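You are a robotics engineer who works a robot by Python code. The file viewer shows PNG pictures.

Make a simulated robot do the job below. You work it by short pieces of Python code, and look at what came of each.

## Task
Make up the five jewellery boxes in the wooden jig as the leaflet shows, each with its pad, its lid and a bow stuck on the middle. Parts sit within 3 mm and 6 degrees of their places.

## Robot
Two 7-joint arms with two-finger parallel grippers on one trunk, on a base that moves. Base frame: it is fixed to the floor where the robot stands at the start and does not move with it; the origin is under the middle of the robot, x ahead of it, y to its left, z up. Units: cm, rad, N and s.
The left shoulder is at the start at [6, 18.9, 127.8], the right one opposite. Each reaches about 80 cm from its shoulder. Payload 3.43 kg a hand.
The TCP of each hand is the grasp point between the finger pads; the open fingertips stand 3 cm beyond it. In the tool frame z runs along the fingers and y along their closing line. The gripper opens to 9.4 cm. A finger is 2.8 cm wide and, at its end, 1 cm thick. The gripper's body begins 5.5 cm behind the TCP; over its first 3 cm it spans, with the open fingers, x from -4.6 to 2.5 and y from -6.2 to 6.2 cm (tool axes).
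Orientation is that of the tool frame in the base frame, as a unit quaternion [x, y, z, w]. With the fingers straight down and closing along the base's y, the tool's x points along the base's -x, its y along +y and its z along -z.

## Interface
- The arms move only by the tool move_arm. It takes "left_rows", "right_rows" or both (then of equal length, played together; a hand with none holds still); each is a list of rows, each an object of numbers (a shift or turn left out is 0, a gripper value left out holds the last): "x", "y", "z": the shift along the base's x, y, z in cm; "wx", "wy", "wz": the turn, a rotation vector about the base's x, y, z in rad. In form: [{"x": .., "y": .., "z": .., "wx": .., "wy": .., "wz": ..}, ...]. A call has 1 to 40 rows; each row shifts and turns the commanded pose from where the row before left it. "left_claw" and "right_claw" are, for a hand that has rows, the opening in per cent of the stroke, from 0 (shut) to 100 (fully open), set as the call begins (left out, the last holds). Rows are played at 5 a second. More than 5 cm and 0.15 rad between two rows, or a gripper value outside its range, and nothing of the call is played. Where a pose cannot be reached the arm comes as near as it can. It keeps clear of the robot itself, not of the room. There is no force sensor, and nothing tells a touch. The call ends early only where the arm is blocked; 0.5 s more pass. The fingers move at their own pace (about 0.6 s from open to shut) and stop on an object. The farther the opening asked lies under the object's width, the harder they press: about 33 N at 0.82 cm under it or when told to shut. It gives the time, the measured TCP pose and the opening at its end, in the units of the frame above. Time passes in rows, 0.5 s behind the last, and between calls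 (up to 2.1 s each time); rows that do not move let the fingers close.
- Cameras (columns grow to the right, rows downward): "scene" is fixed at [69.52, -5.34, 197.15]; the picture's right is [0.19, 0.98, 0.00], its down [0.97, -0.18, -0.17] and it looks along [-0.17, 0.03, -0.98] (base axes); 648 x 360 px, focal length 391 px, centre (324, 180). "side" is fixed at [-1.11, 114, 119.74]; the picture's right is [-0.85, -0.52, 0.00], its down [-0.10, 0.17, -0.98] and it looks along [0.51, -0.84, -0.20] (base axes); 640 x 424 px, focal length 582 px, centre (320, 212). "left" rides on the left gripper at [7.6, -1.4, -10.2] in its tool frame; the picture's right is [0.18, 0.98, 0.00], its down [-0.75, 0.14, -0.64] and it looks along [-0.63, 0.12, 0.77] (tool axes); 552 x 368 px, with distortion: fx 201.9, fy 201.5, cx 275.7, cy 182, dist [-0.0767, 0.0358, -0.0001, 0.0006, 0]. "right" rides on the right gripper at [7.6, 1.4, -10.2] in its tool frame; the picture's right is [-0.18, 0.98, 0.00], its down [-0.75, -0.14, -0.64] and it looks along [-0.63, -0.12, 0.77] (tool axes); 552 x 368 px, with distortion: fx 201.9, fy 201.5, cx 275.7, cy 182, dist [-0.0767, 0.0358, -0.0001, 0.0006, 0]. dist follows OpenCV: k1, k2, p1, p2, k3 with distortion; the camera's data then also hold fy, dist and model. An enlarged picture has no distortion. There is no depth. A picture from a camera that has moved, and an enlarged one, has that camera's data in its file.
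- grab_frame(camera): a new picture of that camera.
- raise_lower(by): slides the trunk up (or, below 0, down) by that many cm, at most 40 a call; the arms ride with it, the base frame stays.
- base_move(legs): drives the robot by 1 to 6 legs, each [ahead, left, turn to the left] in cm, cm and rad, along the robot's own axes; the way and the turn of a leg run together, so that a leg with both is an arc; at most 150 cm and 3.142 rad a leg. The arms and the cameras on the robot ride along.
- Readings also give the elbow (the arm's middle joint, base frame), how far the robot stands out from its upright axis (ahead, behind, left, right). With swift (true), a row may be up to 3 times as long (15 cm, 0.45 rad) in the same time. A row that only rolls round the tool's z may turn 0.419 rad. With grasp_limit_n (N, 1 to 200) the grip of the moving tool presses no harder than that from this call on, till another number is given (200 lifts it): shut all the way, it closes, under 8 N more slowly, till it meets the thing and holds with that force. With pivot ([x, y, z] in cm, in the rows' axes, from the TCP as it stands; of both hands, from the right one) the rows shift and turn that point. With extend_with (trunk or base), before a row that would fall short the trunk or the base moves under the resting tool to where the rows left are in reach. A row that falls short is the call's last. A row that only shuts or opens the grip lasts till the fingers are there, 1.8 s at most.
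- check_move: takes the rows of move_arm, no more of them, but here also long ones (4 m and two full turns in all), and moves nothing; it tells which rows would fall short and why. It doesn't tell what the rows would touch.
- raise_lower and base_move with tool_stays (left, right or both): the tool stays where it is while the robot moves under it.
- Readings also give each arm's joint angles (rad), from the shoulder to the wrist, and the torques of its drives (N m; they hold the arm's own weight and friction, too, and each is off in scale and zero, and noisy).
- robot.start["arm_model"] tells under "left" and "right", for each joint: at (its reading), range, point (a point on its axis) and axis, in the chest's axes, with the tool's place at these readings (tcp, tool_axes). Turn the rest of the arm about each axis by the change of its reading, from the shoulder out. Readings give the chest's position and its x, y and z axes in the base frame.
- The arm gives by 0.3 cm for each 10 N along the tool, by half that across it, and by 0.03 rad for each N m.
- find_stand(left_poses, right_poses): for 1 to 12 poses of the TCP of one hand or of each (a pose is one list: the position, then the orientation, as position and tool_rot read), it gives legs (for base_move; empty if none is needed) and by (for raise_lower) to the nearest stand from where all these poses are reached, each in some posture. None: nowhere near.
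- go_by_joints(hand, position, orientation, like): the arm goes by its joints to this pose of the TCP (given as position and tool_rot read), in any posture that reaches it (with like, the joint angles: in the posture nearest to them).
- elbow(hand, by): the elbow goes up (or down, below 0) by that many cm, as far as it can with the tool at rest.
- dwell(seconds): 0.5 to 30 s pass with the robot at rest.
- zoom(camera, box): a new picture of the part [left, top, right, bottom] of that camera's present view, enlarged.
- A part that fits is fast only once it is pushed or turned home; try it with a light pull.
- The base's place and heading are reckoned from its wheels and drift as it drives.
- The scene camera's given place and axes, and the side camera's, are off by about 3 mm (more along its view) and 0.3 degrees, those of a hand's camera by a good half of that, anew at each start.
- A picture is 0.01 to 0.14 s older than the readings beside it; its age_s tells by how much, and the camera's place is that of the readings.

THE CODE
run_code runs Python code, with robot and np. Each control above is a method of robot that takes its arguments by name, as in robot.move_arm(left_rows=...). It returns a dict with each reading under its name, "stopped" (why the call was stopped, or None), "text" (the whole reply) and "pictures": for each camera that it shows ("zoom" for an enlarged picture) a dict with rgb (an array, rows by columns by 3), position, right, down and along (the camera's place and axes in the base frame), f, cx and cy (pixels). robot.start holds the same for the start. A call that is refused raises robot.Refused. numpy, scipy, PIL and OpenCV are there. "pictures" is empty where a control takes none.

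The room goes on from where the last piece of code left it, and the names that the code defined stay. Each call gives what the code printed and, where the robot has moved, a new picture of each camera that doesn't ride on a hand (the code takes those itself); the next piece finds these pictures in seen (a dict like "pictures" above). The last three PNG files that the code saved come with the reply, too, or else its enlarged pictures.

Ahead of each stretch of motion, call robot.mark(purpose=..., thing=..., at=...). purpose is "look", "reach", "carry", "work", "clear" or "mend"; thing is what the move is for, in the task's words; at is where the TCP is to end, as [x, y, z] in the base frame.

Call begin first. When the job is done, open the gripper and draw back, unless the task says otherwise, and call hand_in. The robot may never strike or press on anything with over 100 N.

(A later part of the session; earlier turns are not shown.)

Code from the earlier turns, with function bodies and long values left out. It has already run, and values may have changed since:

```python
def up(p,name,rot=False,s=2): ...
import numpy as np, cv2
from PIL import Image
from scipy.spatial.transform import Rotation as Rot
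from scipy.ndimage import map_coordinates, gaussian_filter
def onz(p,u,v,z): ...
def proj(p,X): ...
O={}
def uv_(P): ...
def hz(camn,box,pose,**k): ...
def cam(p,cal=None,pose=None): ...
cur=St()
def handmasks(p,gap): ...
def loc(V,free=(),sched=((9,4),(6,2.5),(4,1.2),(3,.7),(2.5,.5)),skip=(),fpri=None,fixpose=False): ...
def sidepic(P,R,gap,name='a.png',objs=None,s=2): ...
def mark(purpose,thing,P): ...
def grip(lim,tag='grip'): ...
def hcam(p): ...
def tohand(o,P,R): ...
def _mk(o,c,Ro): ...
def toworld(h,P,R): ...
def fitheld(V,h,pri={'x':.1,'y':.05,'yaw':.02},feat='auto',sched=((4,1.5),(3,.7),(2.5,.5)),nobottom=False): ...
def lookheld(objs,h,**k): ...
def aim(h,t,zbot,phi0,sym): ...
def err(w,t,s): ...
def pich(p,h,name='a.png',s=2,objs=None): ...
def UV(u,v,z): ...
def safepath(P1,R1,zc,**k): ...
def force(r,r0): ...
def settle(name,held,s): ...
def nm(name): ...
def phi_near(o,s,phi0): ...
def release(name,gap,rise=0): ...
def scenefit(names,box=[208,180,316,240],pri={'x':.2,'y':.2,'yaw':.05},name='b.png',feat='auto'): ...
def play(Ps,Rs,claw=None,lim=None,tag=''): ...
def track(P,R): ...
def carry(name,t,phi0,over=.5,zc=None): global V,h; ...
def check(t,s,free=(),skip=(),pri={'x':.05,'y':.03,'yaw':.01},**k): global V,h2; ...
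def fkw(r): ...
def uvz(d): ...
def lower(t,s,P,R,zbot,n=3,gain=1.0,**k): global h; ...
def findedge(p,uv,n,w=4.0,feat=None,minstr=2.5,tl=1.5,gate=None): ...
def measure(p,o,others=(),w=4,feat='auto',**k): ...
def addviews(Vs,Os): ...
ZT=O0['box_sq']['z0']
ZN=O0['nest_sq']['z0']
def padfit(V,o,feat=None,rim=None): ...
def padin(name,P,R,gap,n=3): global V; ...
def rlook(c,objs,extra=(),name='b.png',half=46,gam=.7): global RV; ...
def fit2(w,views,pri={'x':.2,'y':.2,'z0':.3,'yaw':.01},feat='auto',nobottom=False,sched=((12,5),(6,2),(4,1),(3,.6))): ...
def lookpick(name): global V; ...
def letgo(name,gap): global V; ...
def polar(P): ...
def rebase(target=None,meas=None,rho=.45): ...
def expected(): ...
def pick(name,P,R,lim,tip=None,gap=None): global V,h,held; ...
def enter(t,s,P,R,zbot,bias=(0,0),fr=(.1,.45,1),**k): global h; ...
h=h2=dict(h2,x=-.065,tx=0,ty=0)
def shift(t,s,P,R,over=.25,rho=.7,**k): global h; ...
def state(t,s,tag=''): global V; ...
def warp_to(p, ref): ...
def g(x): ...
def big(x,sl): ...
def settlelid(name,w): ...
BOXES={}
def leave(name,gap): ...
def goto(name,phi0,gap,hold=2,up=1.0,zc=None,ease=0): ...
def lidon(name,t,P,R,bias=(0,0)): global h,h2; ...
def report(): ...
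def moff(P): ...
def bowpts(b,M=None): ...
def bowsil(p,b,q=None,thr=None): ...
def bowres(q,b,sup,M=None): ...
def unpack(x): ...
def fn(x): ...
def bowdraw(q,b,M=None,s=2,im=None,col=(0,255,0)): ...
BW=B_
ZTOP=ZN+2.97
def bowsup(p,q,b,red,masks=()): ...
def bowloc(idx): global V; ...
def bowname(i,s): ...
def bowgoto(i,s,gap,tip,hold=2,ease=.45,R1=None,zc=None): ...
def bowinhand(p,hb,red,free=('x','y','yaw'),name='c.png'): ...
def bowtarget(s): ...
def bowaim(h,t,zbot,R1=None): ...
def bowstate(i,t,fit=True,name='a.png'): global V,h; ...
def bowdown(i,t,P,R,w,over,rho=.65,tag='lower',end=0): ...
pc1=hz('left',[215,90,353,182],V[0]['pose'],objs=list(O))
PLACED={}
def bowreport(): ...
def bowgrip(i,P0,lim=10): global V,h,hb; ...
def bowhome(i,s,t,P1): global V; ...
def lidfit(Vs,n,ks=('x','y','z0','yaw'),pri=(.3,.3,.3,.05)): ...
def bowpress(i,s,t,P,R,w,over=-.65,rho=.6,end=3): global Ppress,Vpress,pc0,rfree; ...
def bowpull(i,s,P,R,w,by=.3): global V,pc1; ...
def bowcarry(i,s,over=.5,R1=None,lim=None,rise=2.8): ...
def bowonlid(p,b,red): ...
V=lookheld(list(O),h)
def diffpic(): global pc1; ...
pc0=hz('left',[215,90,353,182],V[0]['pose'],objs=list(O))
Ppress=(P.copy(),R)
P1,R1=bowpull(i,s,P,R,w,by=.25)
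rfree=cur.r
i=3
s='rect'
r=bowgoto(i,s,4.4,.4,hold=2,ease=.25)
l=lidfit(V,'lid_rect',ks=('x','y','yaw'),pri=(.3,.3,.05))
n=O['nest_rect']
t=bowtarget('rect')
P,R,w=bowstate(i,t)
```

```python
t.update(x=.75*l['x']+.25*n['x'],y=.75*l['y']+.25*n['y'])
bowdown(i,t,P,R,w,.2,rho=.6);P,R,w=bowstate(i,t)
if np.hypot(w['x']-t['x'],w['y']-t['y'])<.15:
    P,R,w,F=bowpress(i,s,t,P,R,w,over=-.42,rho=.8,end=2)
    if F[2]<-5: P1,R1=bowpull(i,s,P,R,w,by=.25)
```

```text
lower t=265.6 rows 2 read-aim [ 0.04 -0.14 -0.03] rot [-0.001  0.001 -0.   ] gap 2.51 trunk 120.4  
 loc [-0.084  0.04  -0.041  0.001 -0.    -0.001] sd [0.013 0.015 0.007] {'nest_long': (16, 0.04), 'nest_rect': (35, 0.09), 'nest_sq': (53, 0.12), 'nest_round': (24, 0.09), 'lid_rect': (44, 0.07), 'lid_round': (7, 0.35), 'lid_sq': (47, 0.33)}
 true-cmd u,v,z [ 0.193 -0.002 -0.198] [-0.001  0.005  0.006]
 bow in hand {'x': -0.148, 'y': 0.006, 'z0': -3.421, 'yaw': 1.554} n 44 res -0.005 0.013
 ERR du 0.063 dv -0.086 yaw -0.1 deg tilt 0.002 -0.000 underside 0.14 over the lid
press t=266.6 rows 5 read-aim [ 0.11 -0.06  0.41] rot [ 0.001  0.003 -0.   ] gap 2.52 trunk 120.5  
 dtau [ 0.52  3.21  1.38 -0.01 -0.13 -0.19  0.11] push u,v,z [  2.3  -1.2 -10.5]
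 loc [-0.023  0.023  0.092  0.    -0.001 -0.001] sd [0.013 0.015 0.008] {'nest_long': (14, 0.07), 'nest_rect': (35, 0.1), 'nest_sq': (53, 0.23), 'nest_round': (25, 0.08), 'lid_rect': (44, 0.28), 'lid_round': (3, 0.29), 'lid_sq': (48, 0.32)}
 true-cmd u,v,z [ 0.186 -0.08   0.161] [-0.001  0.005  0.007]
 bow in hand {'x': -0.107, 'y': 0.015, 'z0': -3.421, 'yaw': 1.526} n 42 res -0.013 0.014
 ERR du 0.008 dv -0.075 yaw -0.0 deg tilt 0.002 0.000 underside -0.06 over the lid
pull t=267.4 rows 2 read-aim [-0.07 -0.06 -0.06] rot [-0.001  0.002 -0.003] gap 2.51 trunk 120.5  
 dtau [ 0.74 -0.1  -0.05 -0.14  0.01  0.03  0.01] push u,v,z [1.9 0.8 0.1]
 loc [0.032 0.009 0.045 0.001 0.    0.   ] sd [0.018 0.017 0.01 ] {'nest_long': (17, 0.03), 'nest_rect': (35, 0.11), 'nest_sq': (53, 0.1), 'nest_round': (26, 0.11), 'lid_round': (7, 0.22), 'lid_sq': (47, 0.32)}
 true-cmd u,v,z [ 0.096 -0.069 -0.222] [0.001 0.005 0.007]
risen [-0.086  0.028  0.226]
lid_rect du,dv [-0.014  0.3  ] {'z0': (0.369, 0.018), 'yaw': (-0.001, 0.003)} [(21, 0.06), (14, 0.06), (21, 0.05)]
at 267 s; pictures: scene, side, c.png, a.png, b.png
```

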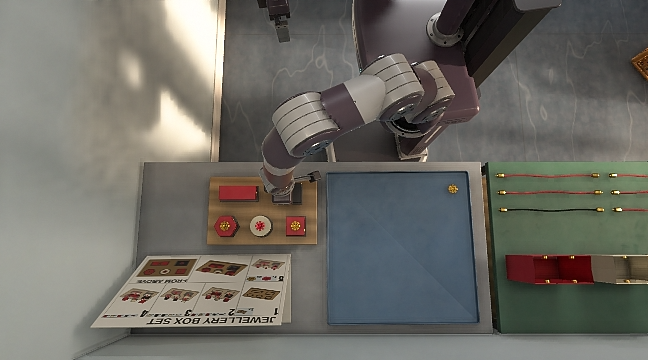

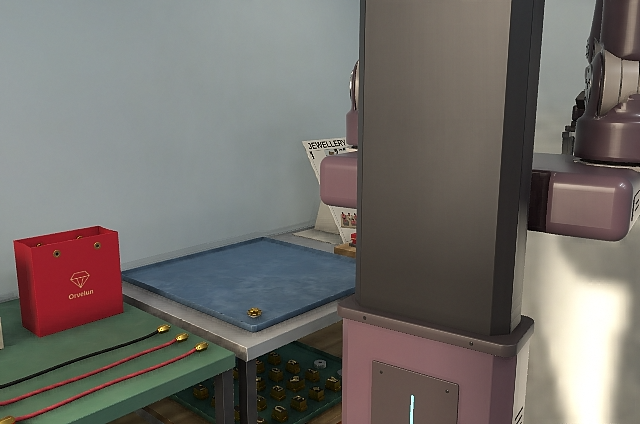

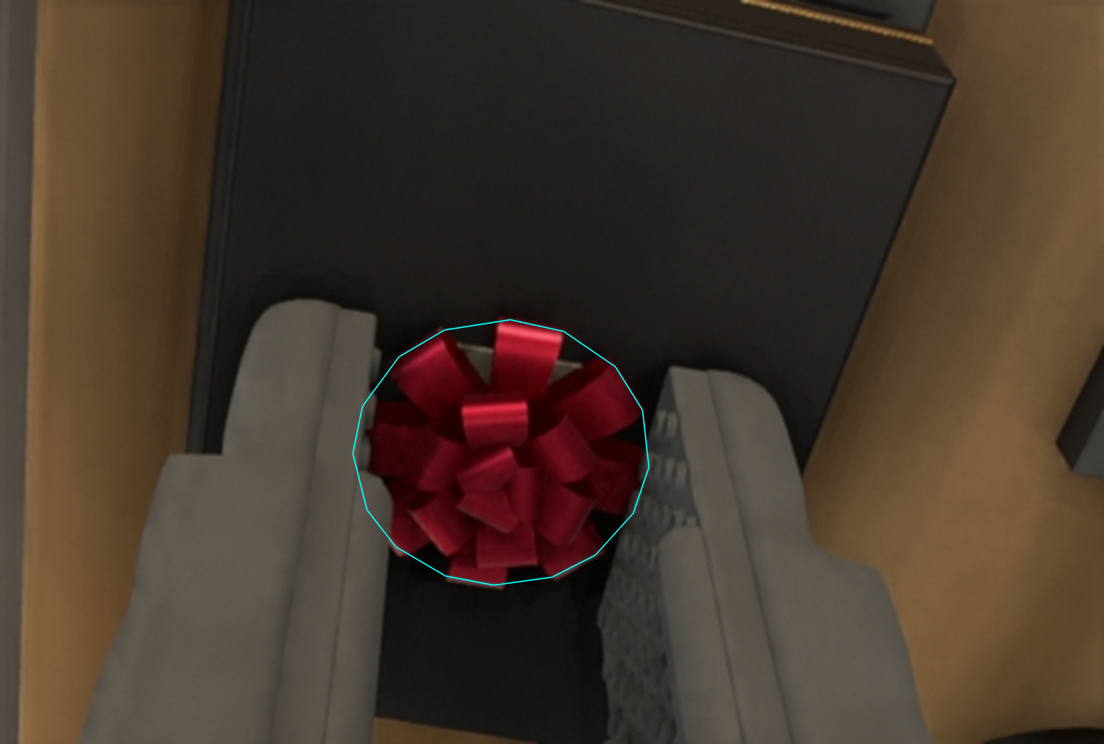

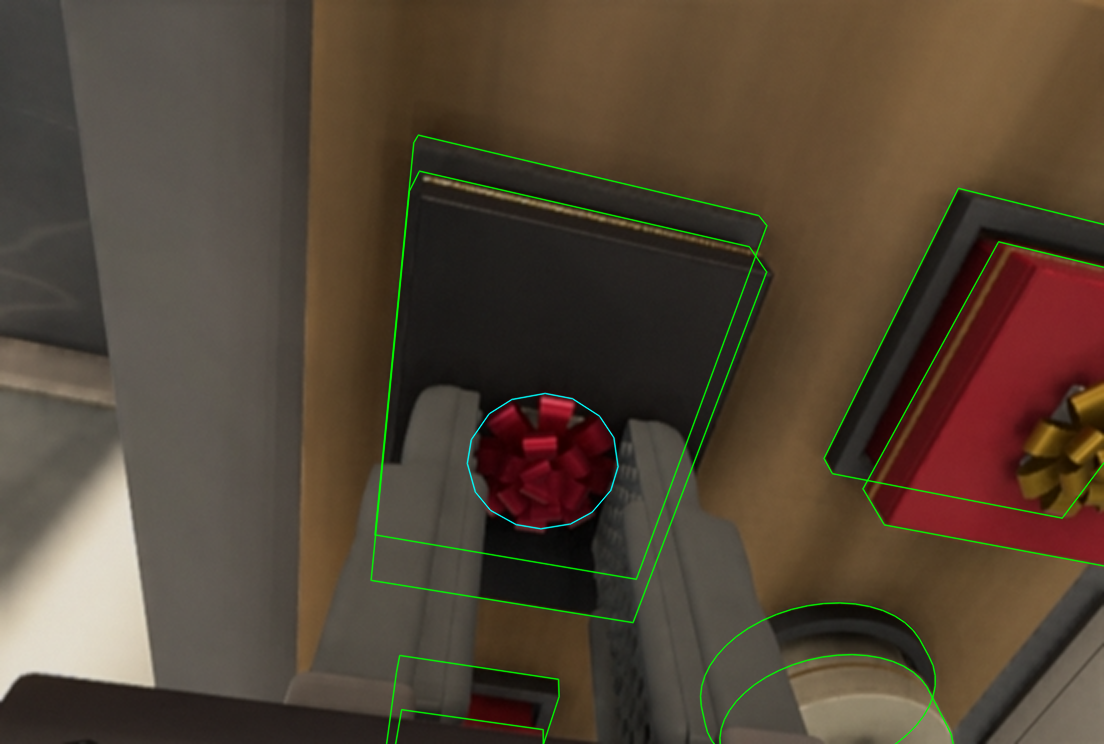

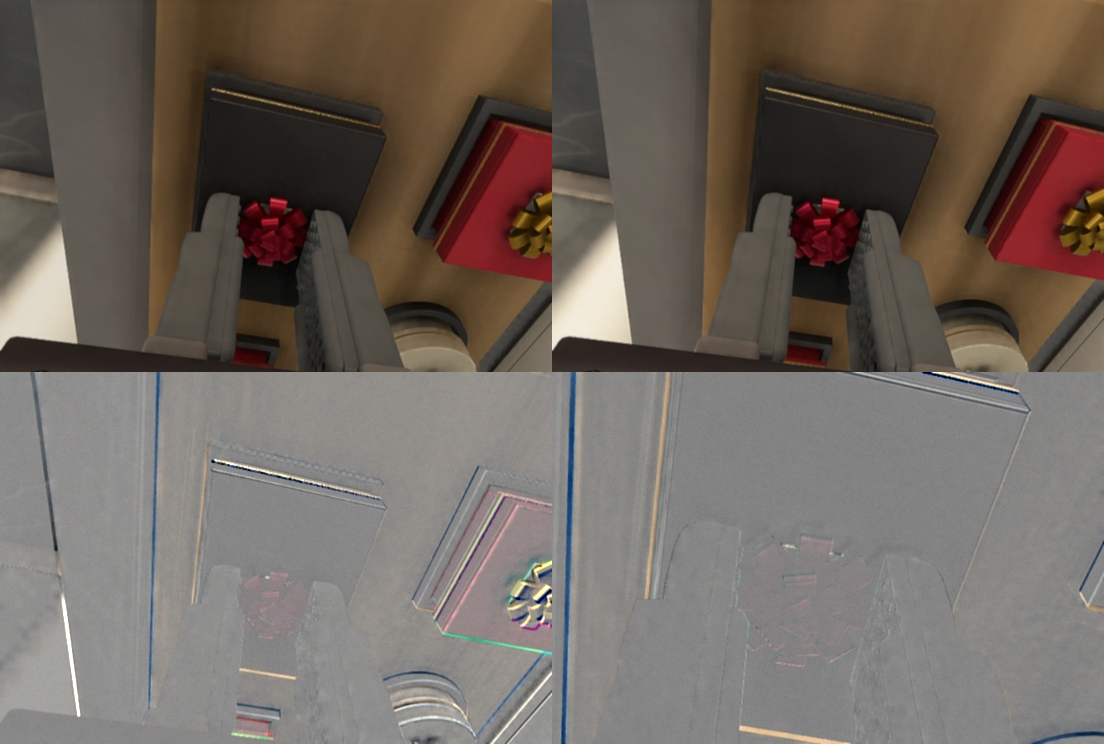

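```python
def edgeshift(pa,pb,segs):
    out=[]
    for (x0,y0,x1,y1) in segs:
        a,b=np.array([x0,y0.__float__()]),np.array([x1,y1*1.]);tn=(b-a)/np.linalg.norm(b-a);nn=np.array([-tn[1],tn[0]])
        ss=np.arange(-9,9.01,.1);tt=np.linspace(0,1,40);G_=a+tt[:,None,None]*(b-a)+ss[None,:,None]*nn
        pr=[map_coordinates(gaussian_filter(p_['rgb'][...,0].astype(float),.7),[G_[...,1],G_[...,0]],order=1).mean(0) for p_ in (pa,pb)]
        g=[np.gradient(x) for x in pr];c=np.correlate(g[1],g[0],'full');k=np.argmax(c)-len(ss)+1;out.append(np.round(k*.1*nn,2))
    return out
print('right side, far end, front gold line',edgeshift(pc0,pc1,[(470,60,412,215),(195,359,275,371),(385,3,455,18)]))
pa=hcam(pc0);Pp,Rp=Ppress;lid=dict(O['lid_rect'])
for nme,pt in (('right',UV(2.91,1,0)),('far',UV(0,-3.86,0)),('front',UV(2,3.86,-1.1))):
    X_=np.array([lid['x'],lid['y'],ZTOP])+pt;print(nme,'if the lid had stayed',np.round(proj(cam(pc1),X_)-proj(cam(pc0),X_),2),np.round(proj(cam(pc0),X_)))
a=cv2.cvtColor(pc0['rgb'],cv2.COLOR_RGB2GRAY).astype(np.float32)[160:300,190:320];b=cv2.cvtColor(pc1['rgb'],cv2.COLOR_RGB2GRAY).astype(np.float32)[160:300,190:320]
M_=np.eye(2,3,dtype=np.float32);print(cv2.findTransformECC(a,b,M_,cv2.MOTION_AFFINE))
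Image.fromarray(np.hstack([cv2.resize((255*(x['rgb']/255.)**.6).astype(np.uint8),None,fx=1.3,fy=1.3) for x in (pc0,pc1)])).save('a.png')
```

```text
right side, far end, front gold line [array([-0.47, -0.18]), array([ 0.59, -3.96]), array([ 0.4 , -1.86])]
right if the lid had stayed [[ 2.12 -3.97]] [[412. 192.]]
far if the lid had stayed [[ 3.98 -5.05]] [[213. 363.]]
front if the lid had stayed [[ 2.28 -1.61]] [[408.   7.]]
(0.996126371005279, array([[ 0.996, -0.001,  0.343],
       [ 0.001,  1.001,  0.085]], dtype=float32))
at 267 s; pictures: a.png
```

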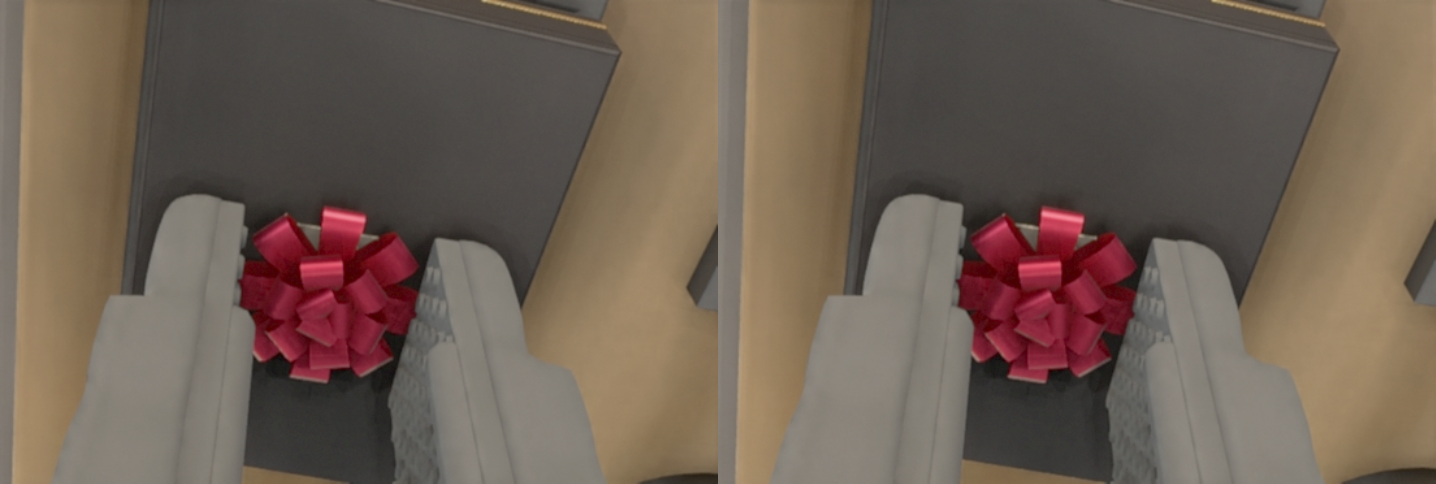

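```python
def liftclear(i,s,t,P1,R1,over=.35,hgt=2.2,lim=None):
    w=toworld(h,P1,R1);rebase(meas=P1,rho=.3);cur.P[2]=P1[2];cur.R=R1
    Rl=Rot.from_rotvec([-w['tx']*.5,-w['ty']*.5,0])*R1
    Pn,_=bowaim(h,t,ZTOP+over,Rl);Ph=Pn+[0,0,hgt];mark('mend',bowname(i,s),Pn)
    play([cur.P+[0,0,.9],Ph,Ph-[0,0,.2],Pn+[0,0,.7],Pn],[R1]+[Rl]*4,lim=lim,tag='lift clear');return bowstate(i,t)
h['z0']=-3.36
P,R,w=liftclear(i,s,t,P1,R1);l=lidfit(V,'lid_rect',ks=('x','y','yaw'),pri=(.1,.1,.02))
```

```text
lift clear t=268.8 rows 5 read-aim [ 0.15 -0.04 -0.03] rot [ 0.001  0.    -0.001] gap 2.51 trunk 120.5  
 loc [ 0.116  0.05  -0.057  0.001  0.001 -0.   ] sd [0.013 0.015 0.008] {'nest_long': (16, 0.1), 'nest_rect': (36, 0.07), 'nest_sq': (54, 0.11), 'nest_round': (24, 0.1), 'lid_rect': (44, 0.08), 'lid_round': (8, 0.24), 'lid_sq': (46, 0.34)}
 true-cmd u,v,z [ 0.229 -0.072 -0.088] [0.002 0.006 0.006]
 bow in hand {'x': -0.136, 'y': 0.021, 'z0': -3.36, 'yaw': 1.561} n 38 res -0.009 0.012
 ERR du 0.137 dv -0.047 yaw 0.4 deg tilt 0.003 0.002 underside 0.48 over the lid
lid_rect du,dv [-0.001  0.009] {'yaw': (0.001, 0.003)} [(15, 0.05), (14, 0.04), (15, 0.04)]
at 269 s; pictures: scene, side, c.png, a.png
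```

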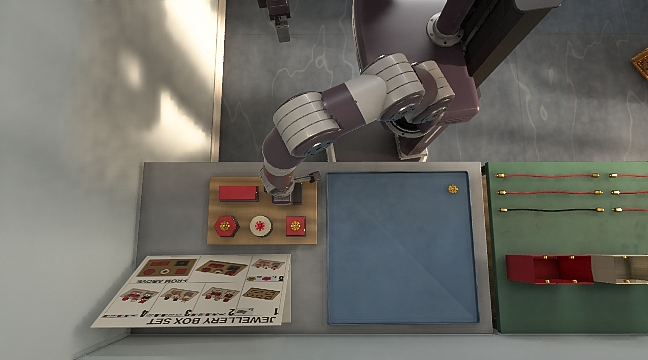

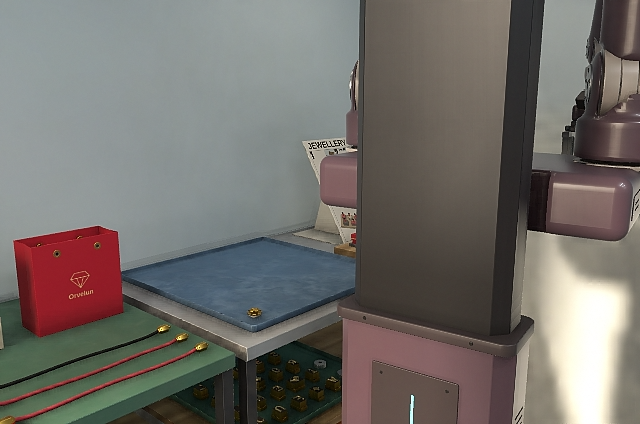

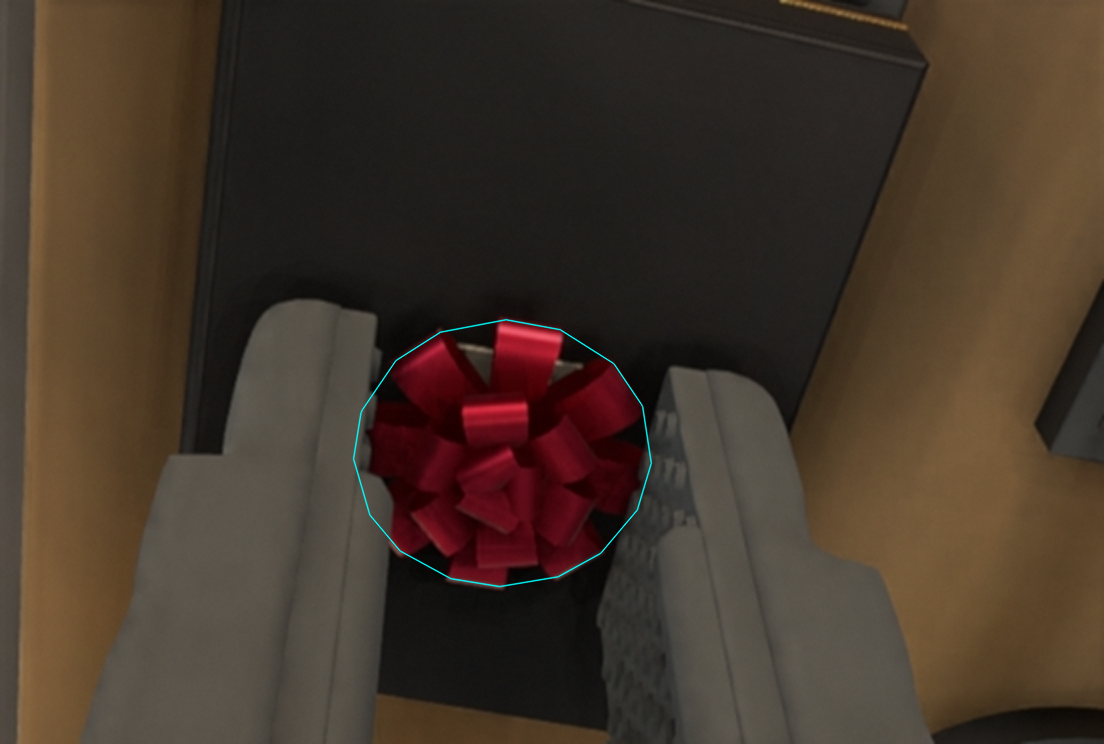

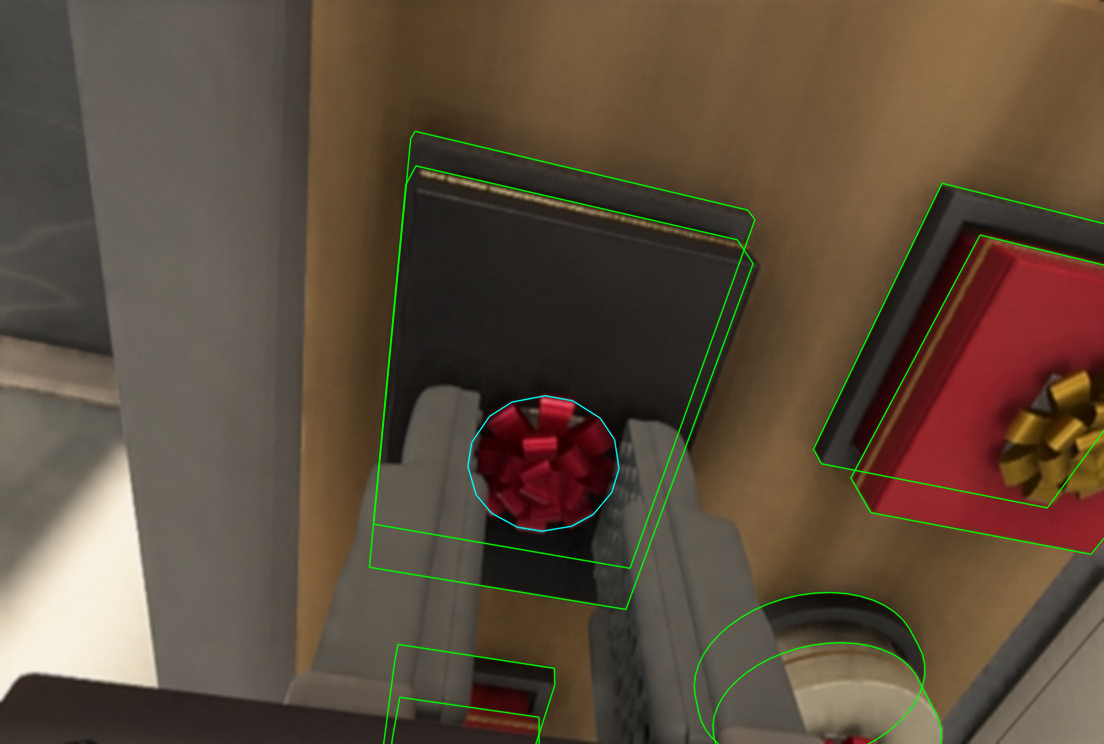

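```python
n=O['nest_rect'];c_=np.array([n['x'],n['y'],0])+UV(-.01,.14,0);O['lid_rect'].update(x=c_[0],y=c_[1]);t.update(x=.8*c_[0]+.2*n['x'],y=.8*c_[1]+.2*n['y'])
P,R=loc(V,skip=['lid_rect']);w=toworld(h,P,R);print(uv_([w['x']-t['x'],w['y']-t['y']]))
rfree=cur.r;mark('work',bowname(i,s),P+[0,0,ZTOP-w['z0']]);r=bowdown(i,t,P,R,w,-.42,rho=.6,tag='press',end=12);F=force(r,rfree)
V=lookheld(list(O),h);P,R=loc(V,skip=['lid_rect']);track(P,R);w=toworld(h,P,R);print('err',uv_([w['x']-t['x'],w['y']-t['y']]),w['z0']-ZTOP)
d=P[2]-cur.P[2];mark('work',bowname(i,s),P+UV(.15,0,0))
r=play([cur.P+[0,0,d*.6],cur.P+[0,0,d+.05],cur.P+[0,0,d+.05],cur.P+UV(.16,0,d+.05)],[cur.R]*4,claw=3.4,tag='open')
V=lookheld(list(O),h);P2,R2=loc(V,skip=['lid_rect']);track(P2,R2);print('hand moved',uv_((P2-P)[:2]),P2[2]-ZTOP)
pA=hz('left',[190,60,382,188],V[0]['pose'],objs=list(O));up(pA,'b.png')
```

```text
loc [ 0.107  0.04  -0.053  0.001  0.001 -0.   ] sd [0.017 0.017 0.009] {'nest_long': (16, 0.07), 'nest_rect': (39, 0.1), 'nest_sq': (54, 0.12), 'nest_round': (24, 0.1), 'lid_round': (8, 0.22), 'lid_sq': (47, 0.35)}
[ 0.061 -0.069]
press t=272.1 rows 16 read-aim [ 0.1  -0.05  0.18] rot [-0.    -0.004 -0.003] gap 2.51 trunk 120.6  
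 dtau [ 0.15  3.18  1.61  0.63  0.11 -0.09 -0.03] push u,v,z [ 0.7 -0.5 -9.2]
 loc [-0.021  0.047  0.116  0.     0.    -0.   ] sd [0.017 0.016 0.01 ] {'nest_long': (10, 0.04), 'nest_rect': (39, 0.12), 'nest_sq': (53, 0.11), 'nest_round': (24, 0.08), 'lid_round': (3, 0.2), 'lid_sq': (48, 0.33)}
 true-cmd u,v,z [ 0.226 -0.082  0.186] [-0.001  0.002  0.007]
err [ 0.059 -0.036] -0.13899694859698286
open t=273.2 rows 4 read-aim [ 0.01 -0.01 -0.12] rot [-0.    -0.004 -0.003] gap 3.41 trunk 120.4  
 loc [-0.071 -0.049 -0.007  0.     0.001 -0.001] sd [0.016 0.016 0.009] {'nest_long': (19, 0.04), 'nest_rect': (39, 0.08), 'nest_sq': (53, 0.11), 'nest_round': (20, 0.08), 'lid_sq': (48, 0.34)}
 true-cmd u,v,z [ 0.158 -0.036 -0.189] [-0.     0.003  0.007]
hand moved [0.093 0.046] 3.176751288790612
at 273 s; pictures: scene, side, b.png
```

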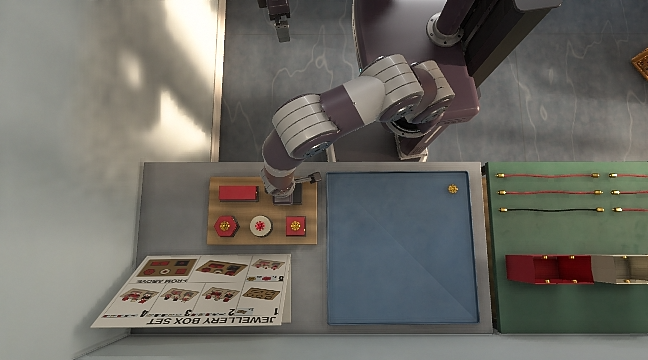

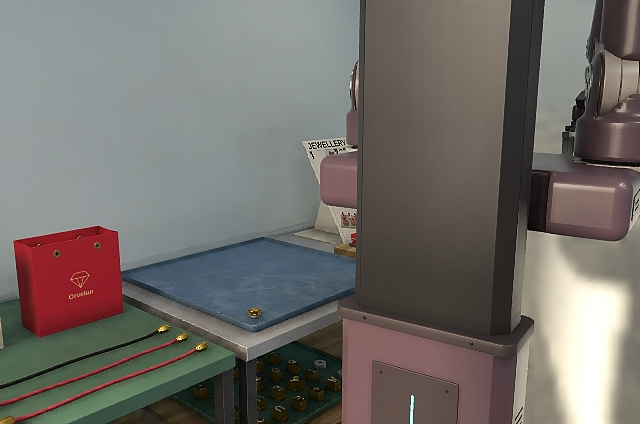

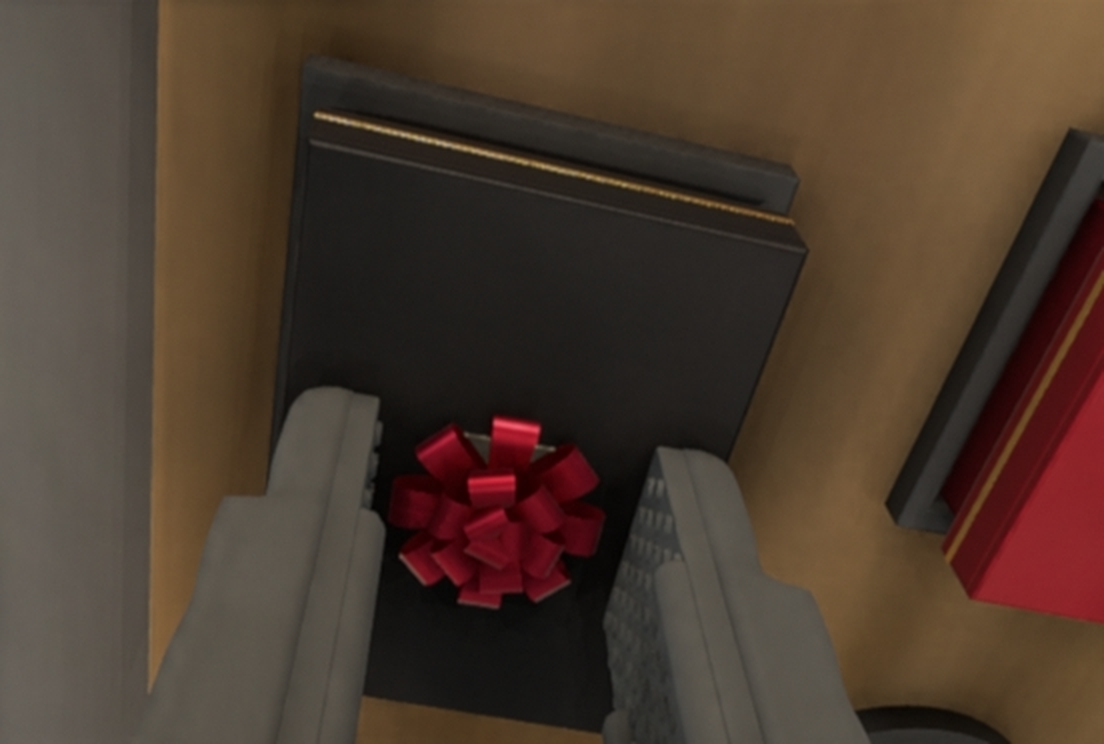

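```python
r=grip(4);V=lookheld(list(O),h);P3,R3=loc(V,skip=['lid_rect']);track(P3,R3);print('hand moved',uv_((P3-P2)[:2]),P3[2]-ZTOP)
pB=hz('left',[190,60,382,188],V[0]['pose'],objs=list(O))
print('lid right',edgeshift(pA,pB,[(398,135,370,215)]),'lid far',edgeshift(pA,pB,[(195,350,290,362)]),'nest right',edgeshift(pA,pB,[(399,90,397,100)]),'nest left',edgeshift(pA,pB,[(150,50,138,200)]),'jig edge',edgeshift(pA,pB,[(79,20,76,250)]),'sq nest',edgeshift(pA,pB,[(525,90,455,230)]))
a=cv2.cvtColor(pA['rgb'],cv2.COLOR_RGB2GRAY).astype(np.float32)[200:295,212:285];b=cv2.cvtColor(pB['rgb'],cv2.COLOR_RGB2GRAY).astype(np.float32)[200:295,212:285]
print('bow',cv2.findTransformECC(a,b,np.eye(2,3,dtype=np.float32),cv2.MOTION_TRANSLATION))
df=np.clip(128+2*(pB['rgb'].astype(int)-pA['rgb'].astype(int)),0,255).astype(np.uint8);Image.fromarray(cv2.resize(df,None,fx=2,fy=2)).save('a.png')
```

```text
grip t=275.2 rows 1 read-aim [ 0.11  0.06 -0.16] rot [-0.004  0.001 -0.009] gap 2.52 trunk 120.4  
 loc [-0.138  0.014 -0.049  0.001  0.    -0.   ] sd [0.017 0.016 0.01 ] {'nest_long': (10, 0.09), 'nest_rect': (39, 0.09), 'nest_sq': (54, 0.12), 'nest_round': (24, 0.13), 'lid_sq': (48, 0.38)}
 true-cmd u,v,z [ 0.186  0.065 -0.188] [-0.001  0.007 -0.001]
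hand moved [0.028 0.101] 3.1781731274361533
lid right [array([1.04, 0.36])] lid far [array([-0.18,  1.39])] nest right [array([-1.37, -0.27])] nest left [array([-0.7 , -0.06])] jig edge [array([-0.2, -0. ])] sq nest [array([-0.27, -0.13])]
bow (0.970317593442233, array([[1.   , 0.   , 2.96 ],
       [0.   , 1.   , 3.571]], dtype=float32))
at 275 s; pictures: scene, side, a.png
```

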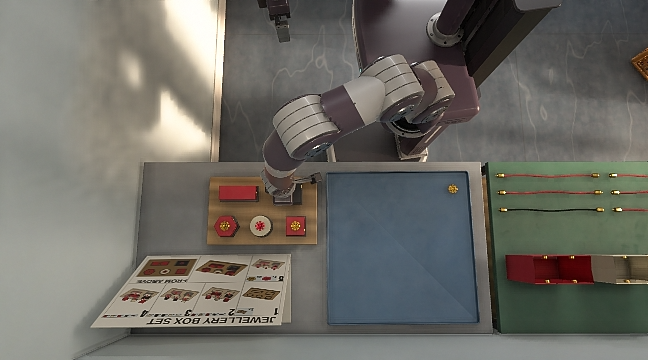

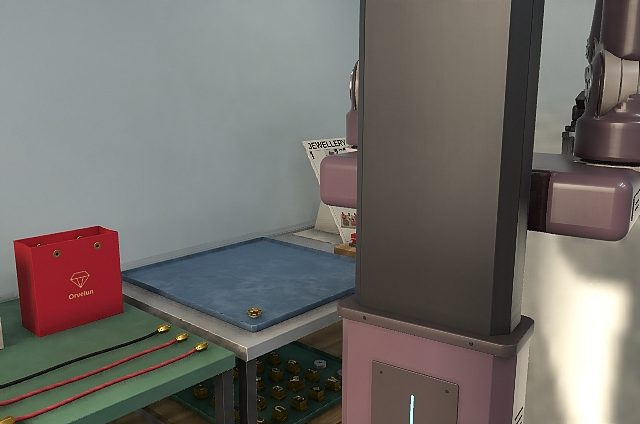

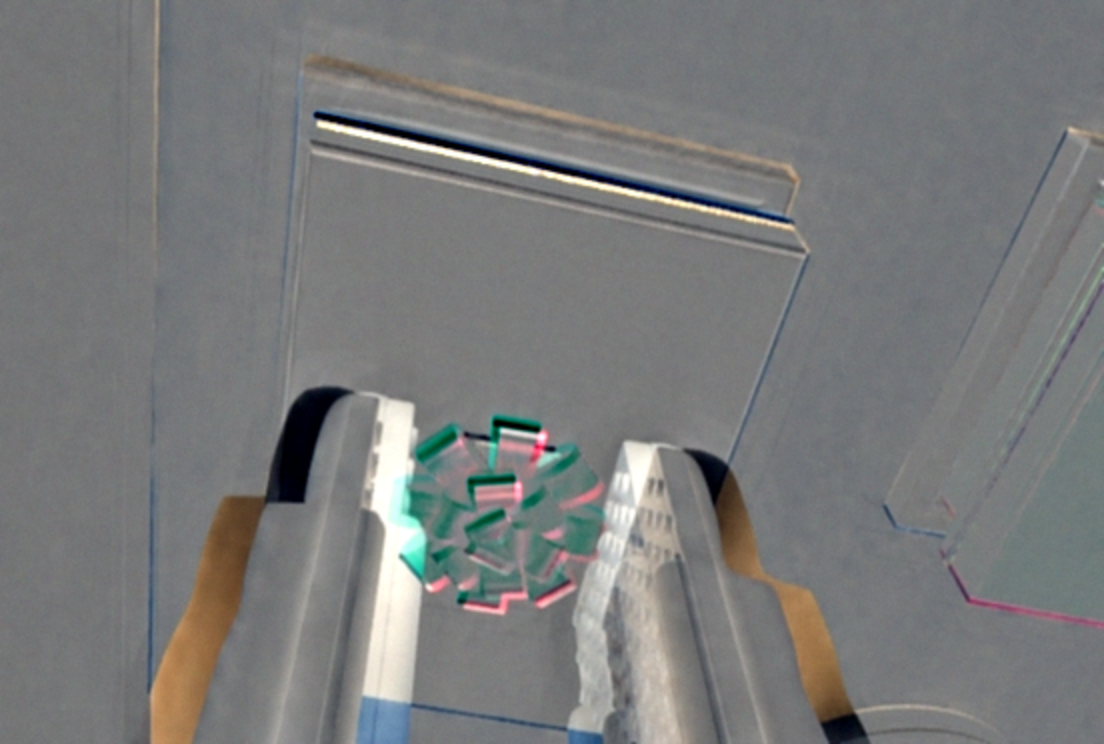

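```python
qa,qb=cam(pA),cam(pB)
def wmove(px,sh,z):
    Xa=onz(qa,px[0],px[1],z);Xb=onz(qb,px[0]+sh[0],px[1]+sh[1],z);return np.round(uv_((np.array(Xb)-np.array(Xa))[:2]),3)
def ecc(box,pa=None,pb=None):
    pa=pa or pA;pb=pb or pB;x0,y0,x1,y1=box
    a,b=[cv2.cvtColor(p_['rgb'],cv2.COLOR_RGB2GRAY).astype(np.float32)[y0:y1,x0:x1] for p_ in (pa,pb)]
    return cv2.findTransformECC(a,b,np.eye(2,3,dtype=np.float32),cv2.MOTION_TRANSLATION)[1][:,2]
print('bow',wmove((248,248),(2.96,3.57),ZTOP+.8))
print('lid right (u)',wmove((385,175),(1.04,.36),ZTOP),'lid far (v)',wmove((240,355),(-.18,1.39),ZTOP))
sh=ecc((385,112,415,150));print('lid corner',sh,wmove((402,125),sh,ZTOP))
sh=edgeshift(pA,pB,[(180,62,370,105)])[0];print('gold line (v)',wmove((275,83),sh,ZTOP-1.1))
print('nest left (u)',wmove((144,125),(-.7,-.06),ZN+.69),'jig edge (u)',wmove((78,135),(-.2,0),ZN))
sh=edgeshift(pA,pB,[(180,35,370,77)])[0];print('nest front (v)',wmove((275,56),sh,ZN))
```

```text
bow [0.116 0.012]
lid right (u) [0.059 0.076] lid far (v) [-0.005  0.029]
lid corner [0.003 3.234] [0.066 0.01 ]
gold line (v) [0.039 0.018]
nest left (u) [0.    0.109] jig edge (u) [0.001 0.119]
nest front (v) [0.032 0.004]
at 275 s; pictures: none, as the robot has not moved
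```

```python
mark('mend',bowname(i,s),P3+UV(-.13,0,0))
r=play([cur.P,cur.P,cur.P+UV(-.13,0,.03)],[cur.R]*3,claw=3.4,tag='open')
V=lookheld(list(O),h);P4,R4=loc(V,skip=['lid_rect']);track(P4,R4);print('hand moved',uv_((P4-P3)[:2]),P4[2]-ZTOP)
pC=hz('left',[190,60,382,188],V[0]['pose'],objs=list(O))
def moved(pa,pb):
    global qa,qb
    qa,qb=cam(pa),cam(pb)
    print(' bow',wmove((248,248),ecc((215,205,282,290),pa,pb),ZTOP+.8),'lid corner',wmove((402,125),ecc((385,112,415,150),pa,pb),ZTOP),'lid right',wmove((385,175),edgeshift(pa,pb,[(398,135,370,215)])[0],ZTOP),'nest corner',wmove((155,32),ecc((140,18,175,45),pa,pb),ZN+.5),'nest left',wmove((144,125),edgeshift(pa,pb,[(150,50,138,200)])[0],ZN+.69))
moved(pA,pB);moved(pB,pC)
```

```text
open t=276.3 rows 3 read-aim [-0.05 -0.01 -0.23] rot [ 0.002  0.003 -0.009] gap 3.35 trunk 120.4  
 loc [ 0.079  0.049 -0.045  0.     0.     0.   ] sd [0.017 0.016 0.009] {'nest_long': (17, 0.06), 'nest_rect': (38, 0.1), 'nest_sq': (53, 0.08), 'nest_round': (22, 0.07), 'lid_sq': (48, 0.36)}
 true-cmd u,v,z [ 0.175 -0.042 -0.192] [ 0.003  0.009 -0.   ]
hand moved [-0.141 -0.107] 3.203464605156398
 bow [0.116 0.011] lid corner [0.066 0.01 ] lid right [0.059 0.076] nest corner [0.03  0.009] nest left [0.    0.109]
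 bow [-0.01   0.002] lid corner [ 0.002 -0.011] lid right [ 0.003 -0.123] nest corner [-0.021 -0.02 ] nest left [-0.005 -0.082]
at 276 s; pictures: scene, side, 860_zoom.png, 861_zoom.png, 862_zoom.png
```

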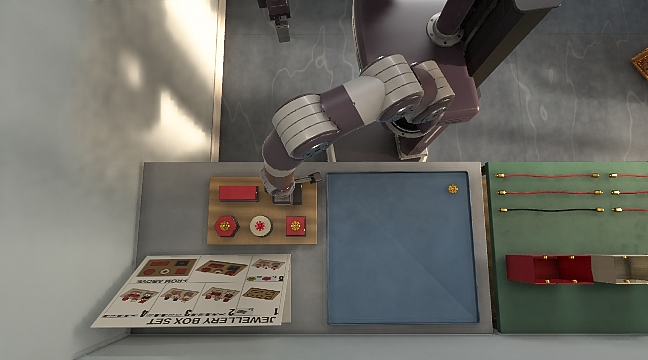

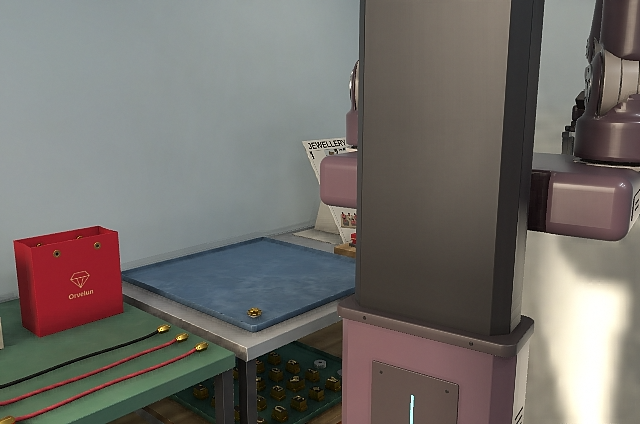

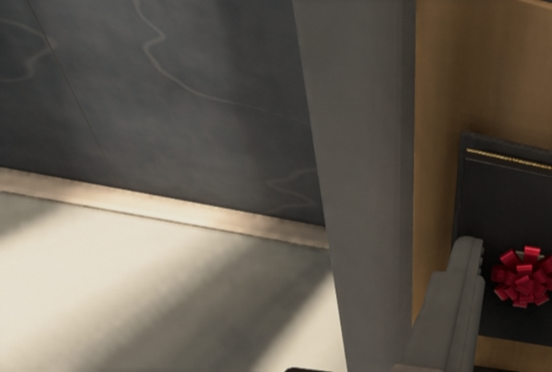

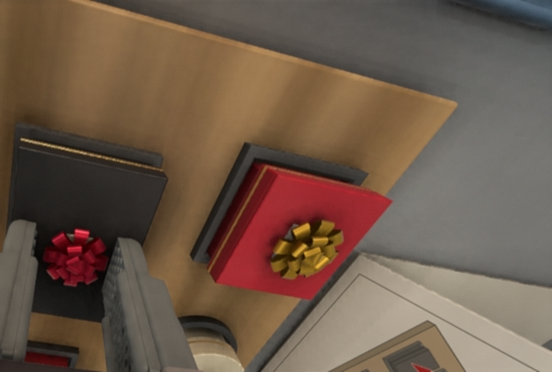

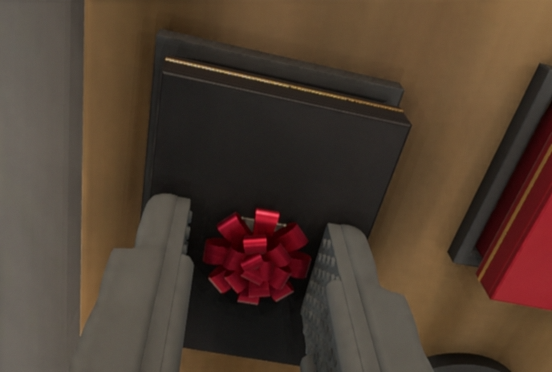

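```python
r=grip(4);V=lookheld(list(O),h);P5,R5=loc(V,skip=['lid_rect']);track(P5,R5);print('hand moved',uv_((P5-P4)[:2]),P5[2]-ZTOP)
pD=hz('left',[190,60,382,188],V[0]['pose'],objs=list(O));moved(pC,pD);moved(pB,pD);moved(pA,pD)
df=np.clip(128+2*(pD['rgb'].astype(int)-pC['rgb'].astype(int)),0,255).astype(np.uint8);Image.fromarray(cv2.resize(df,None,fx=2,fy=2)).save('a.png')
```

```text
grip t=277.7 rows 1 read-aim [-0.08 -0.03 -0.2 ] rot [-0.007  0.001 -0.011] gap 2.54 trunk 120.4  
 loc [ 0.046  0.012  0.026  0.     0.001 -0.001] sd [0.017 0.016 0.01 ] {'nest_long': (12, 0.06), 'nest_rect': (38, 0.1), 'nest_sq': (53, 0.1), 'nest_round': (24, 0.09), 'lid_round': (3, 0.21), 'lid_sq': (48, 0.32)}
 true-cmd u,v,z [ 0.143 -0.065 -0.18 ] [-0.005  0.005 -0.001]
hand moved [-0.032 -0.023] 3.216427640311011
 bow [-0.159 -0.062] lid corner [-0.011  0.01 ] lid right [-0.011 -0.049] nest corner [0.012 0.019] nest left [ 0.005 -0.053]
 bow [-0.171 -0.06 ] lid corner [-0.01  -0.003] lid right [-0.011 -0.172] nest corner [-0.007 -0.002] nest left [-0.001 -0.135]
 bow [-0.054 -0.049] lid corner [0.055 0.012] lid right [ 0.051 -0.097] nest corner [0.029 0.001] nest left [-0.003 -0.026]
at 278 s; pictures: scene, side, a.png
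```

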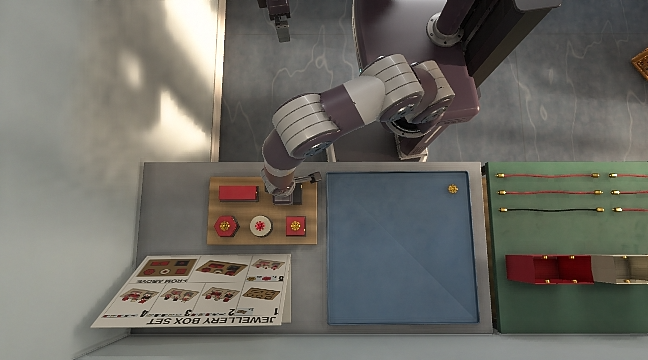

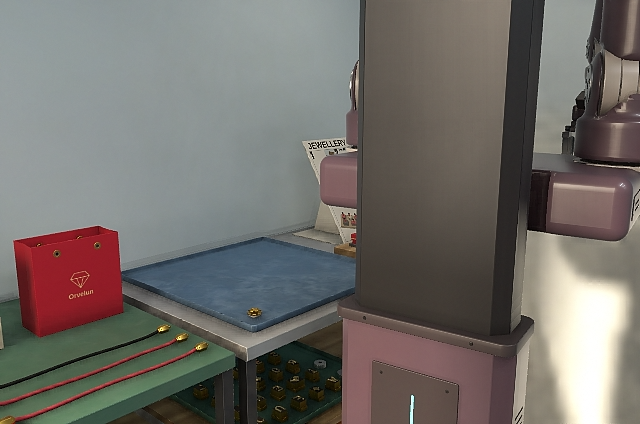

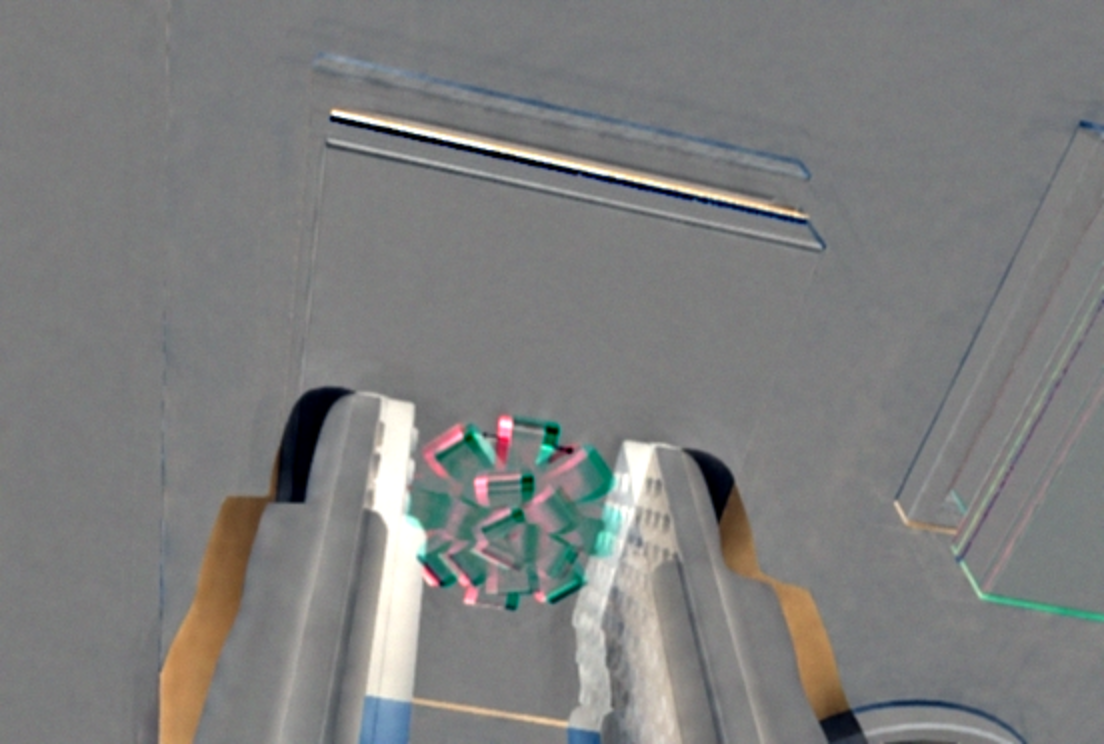

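```python
c_=np.array([n['x'],n['y'],0])+UV(.04,.14,0);O['lid_rect'].update(x=c_[0],y=c_[1]);c_=np.array([n['x'],n['y'],0])+UV(.03,.09,0);t.update(x=c_[0],y=c_[1])
h['z0']=ZTOP-P5[2];p=hz('left',[215,90,353,182],V[0]['pose'],objs=list(O));p['masks']=handmasks(p,2.54);hb=bowinhand(p,h,True);h.update({k:hb[k] for k in ('x','y','yaw')})
w0=toworld(h,P5,R5);h=dict(h,tx=0,ty=0);print(w0['tx'],w0['ty'])
_loc=loc
def loc(V,skip=(),**k): return _loc(V,skip=list(skip)+['lid_rect'],**k)
P,R,w=liftclear(i,s,t,P5,R5,over=.3,lim=18)
```

```text
bow in hand {'x': -0.078, 'y': 0.016, 'z0': -3.216, 'yaw': 1.563} n 38 res -0.013 0.012
-0.003831963520961498 2.0034469693825763e-05
lift clear t=279.2 rows 5 read-aim [ 0.25 -0.01 -0.09] rot [0.008 0.002 0.004] gap 2.48 trunk 120.4  
 loc [ 0.028 -0.123 -0.018  0.001  0.001 -0.001] sd [0.017 0.016 0.01 ] {'nest_long': (12, 0.04), 'nest_rect': (39, 0.1), 'nest_sq': (54, 0.17), 'nest_round': (24, 0.15), 'lid_round': (3, 0.22), 'lid_sq': (47, 0.34)}
 true-cmd u,v,z [ 0.275  0.002 -0.159] [0.002 0.005 0.005]
 bow in hand {'x': -0.079, 'y': 0.016, 'z0': -3.216, 'yaw': 1.563} n 38 res -0.015 0.012
 ERR du 0.154 dv 0.053 yaw 0.4 deg tilt 0.004 0.001 underside 0.32 over the lid
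at 279 s; pictures: scene, side, c.png, a.png
```

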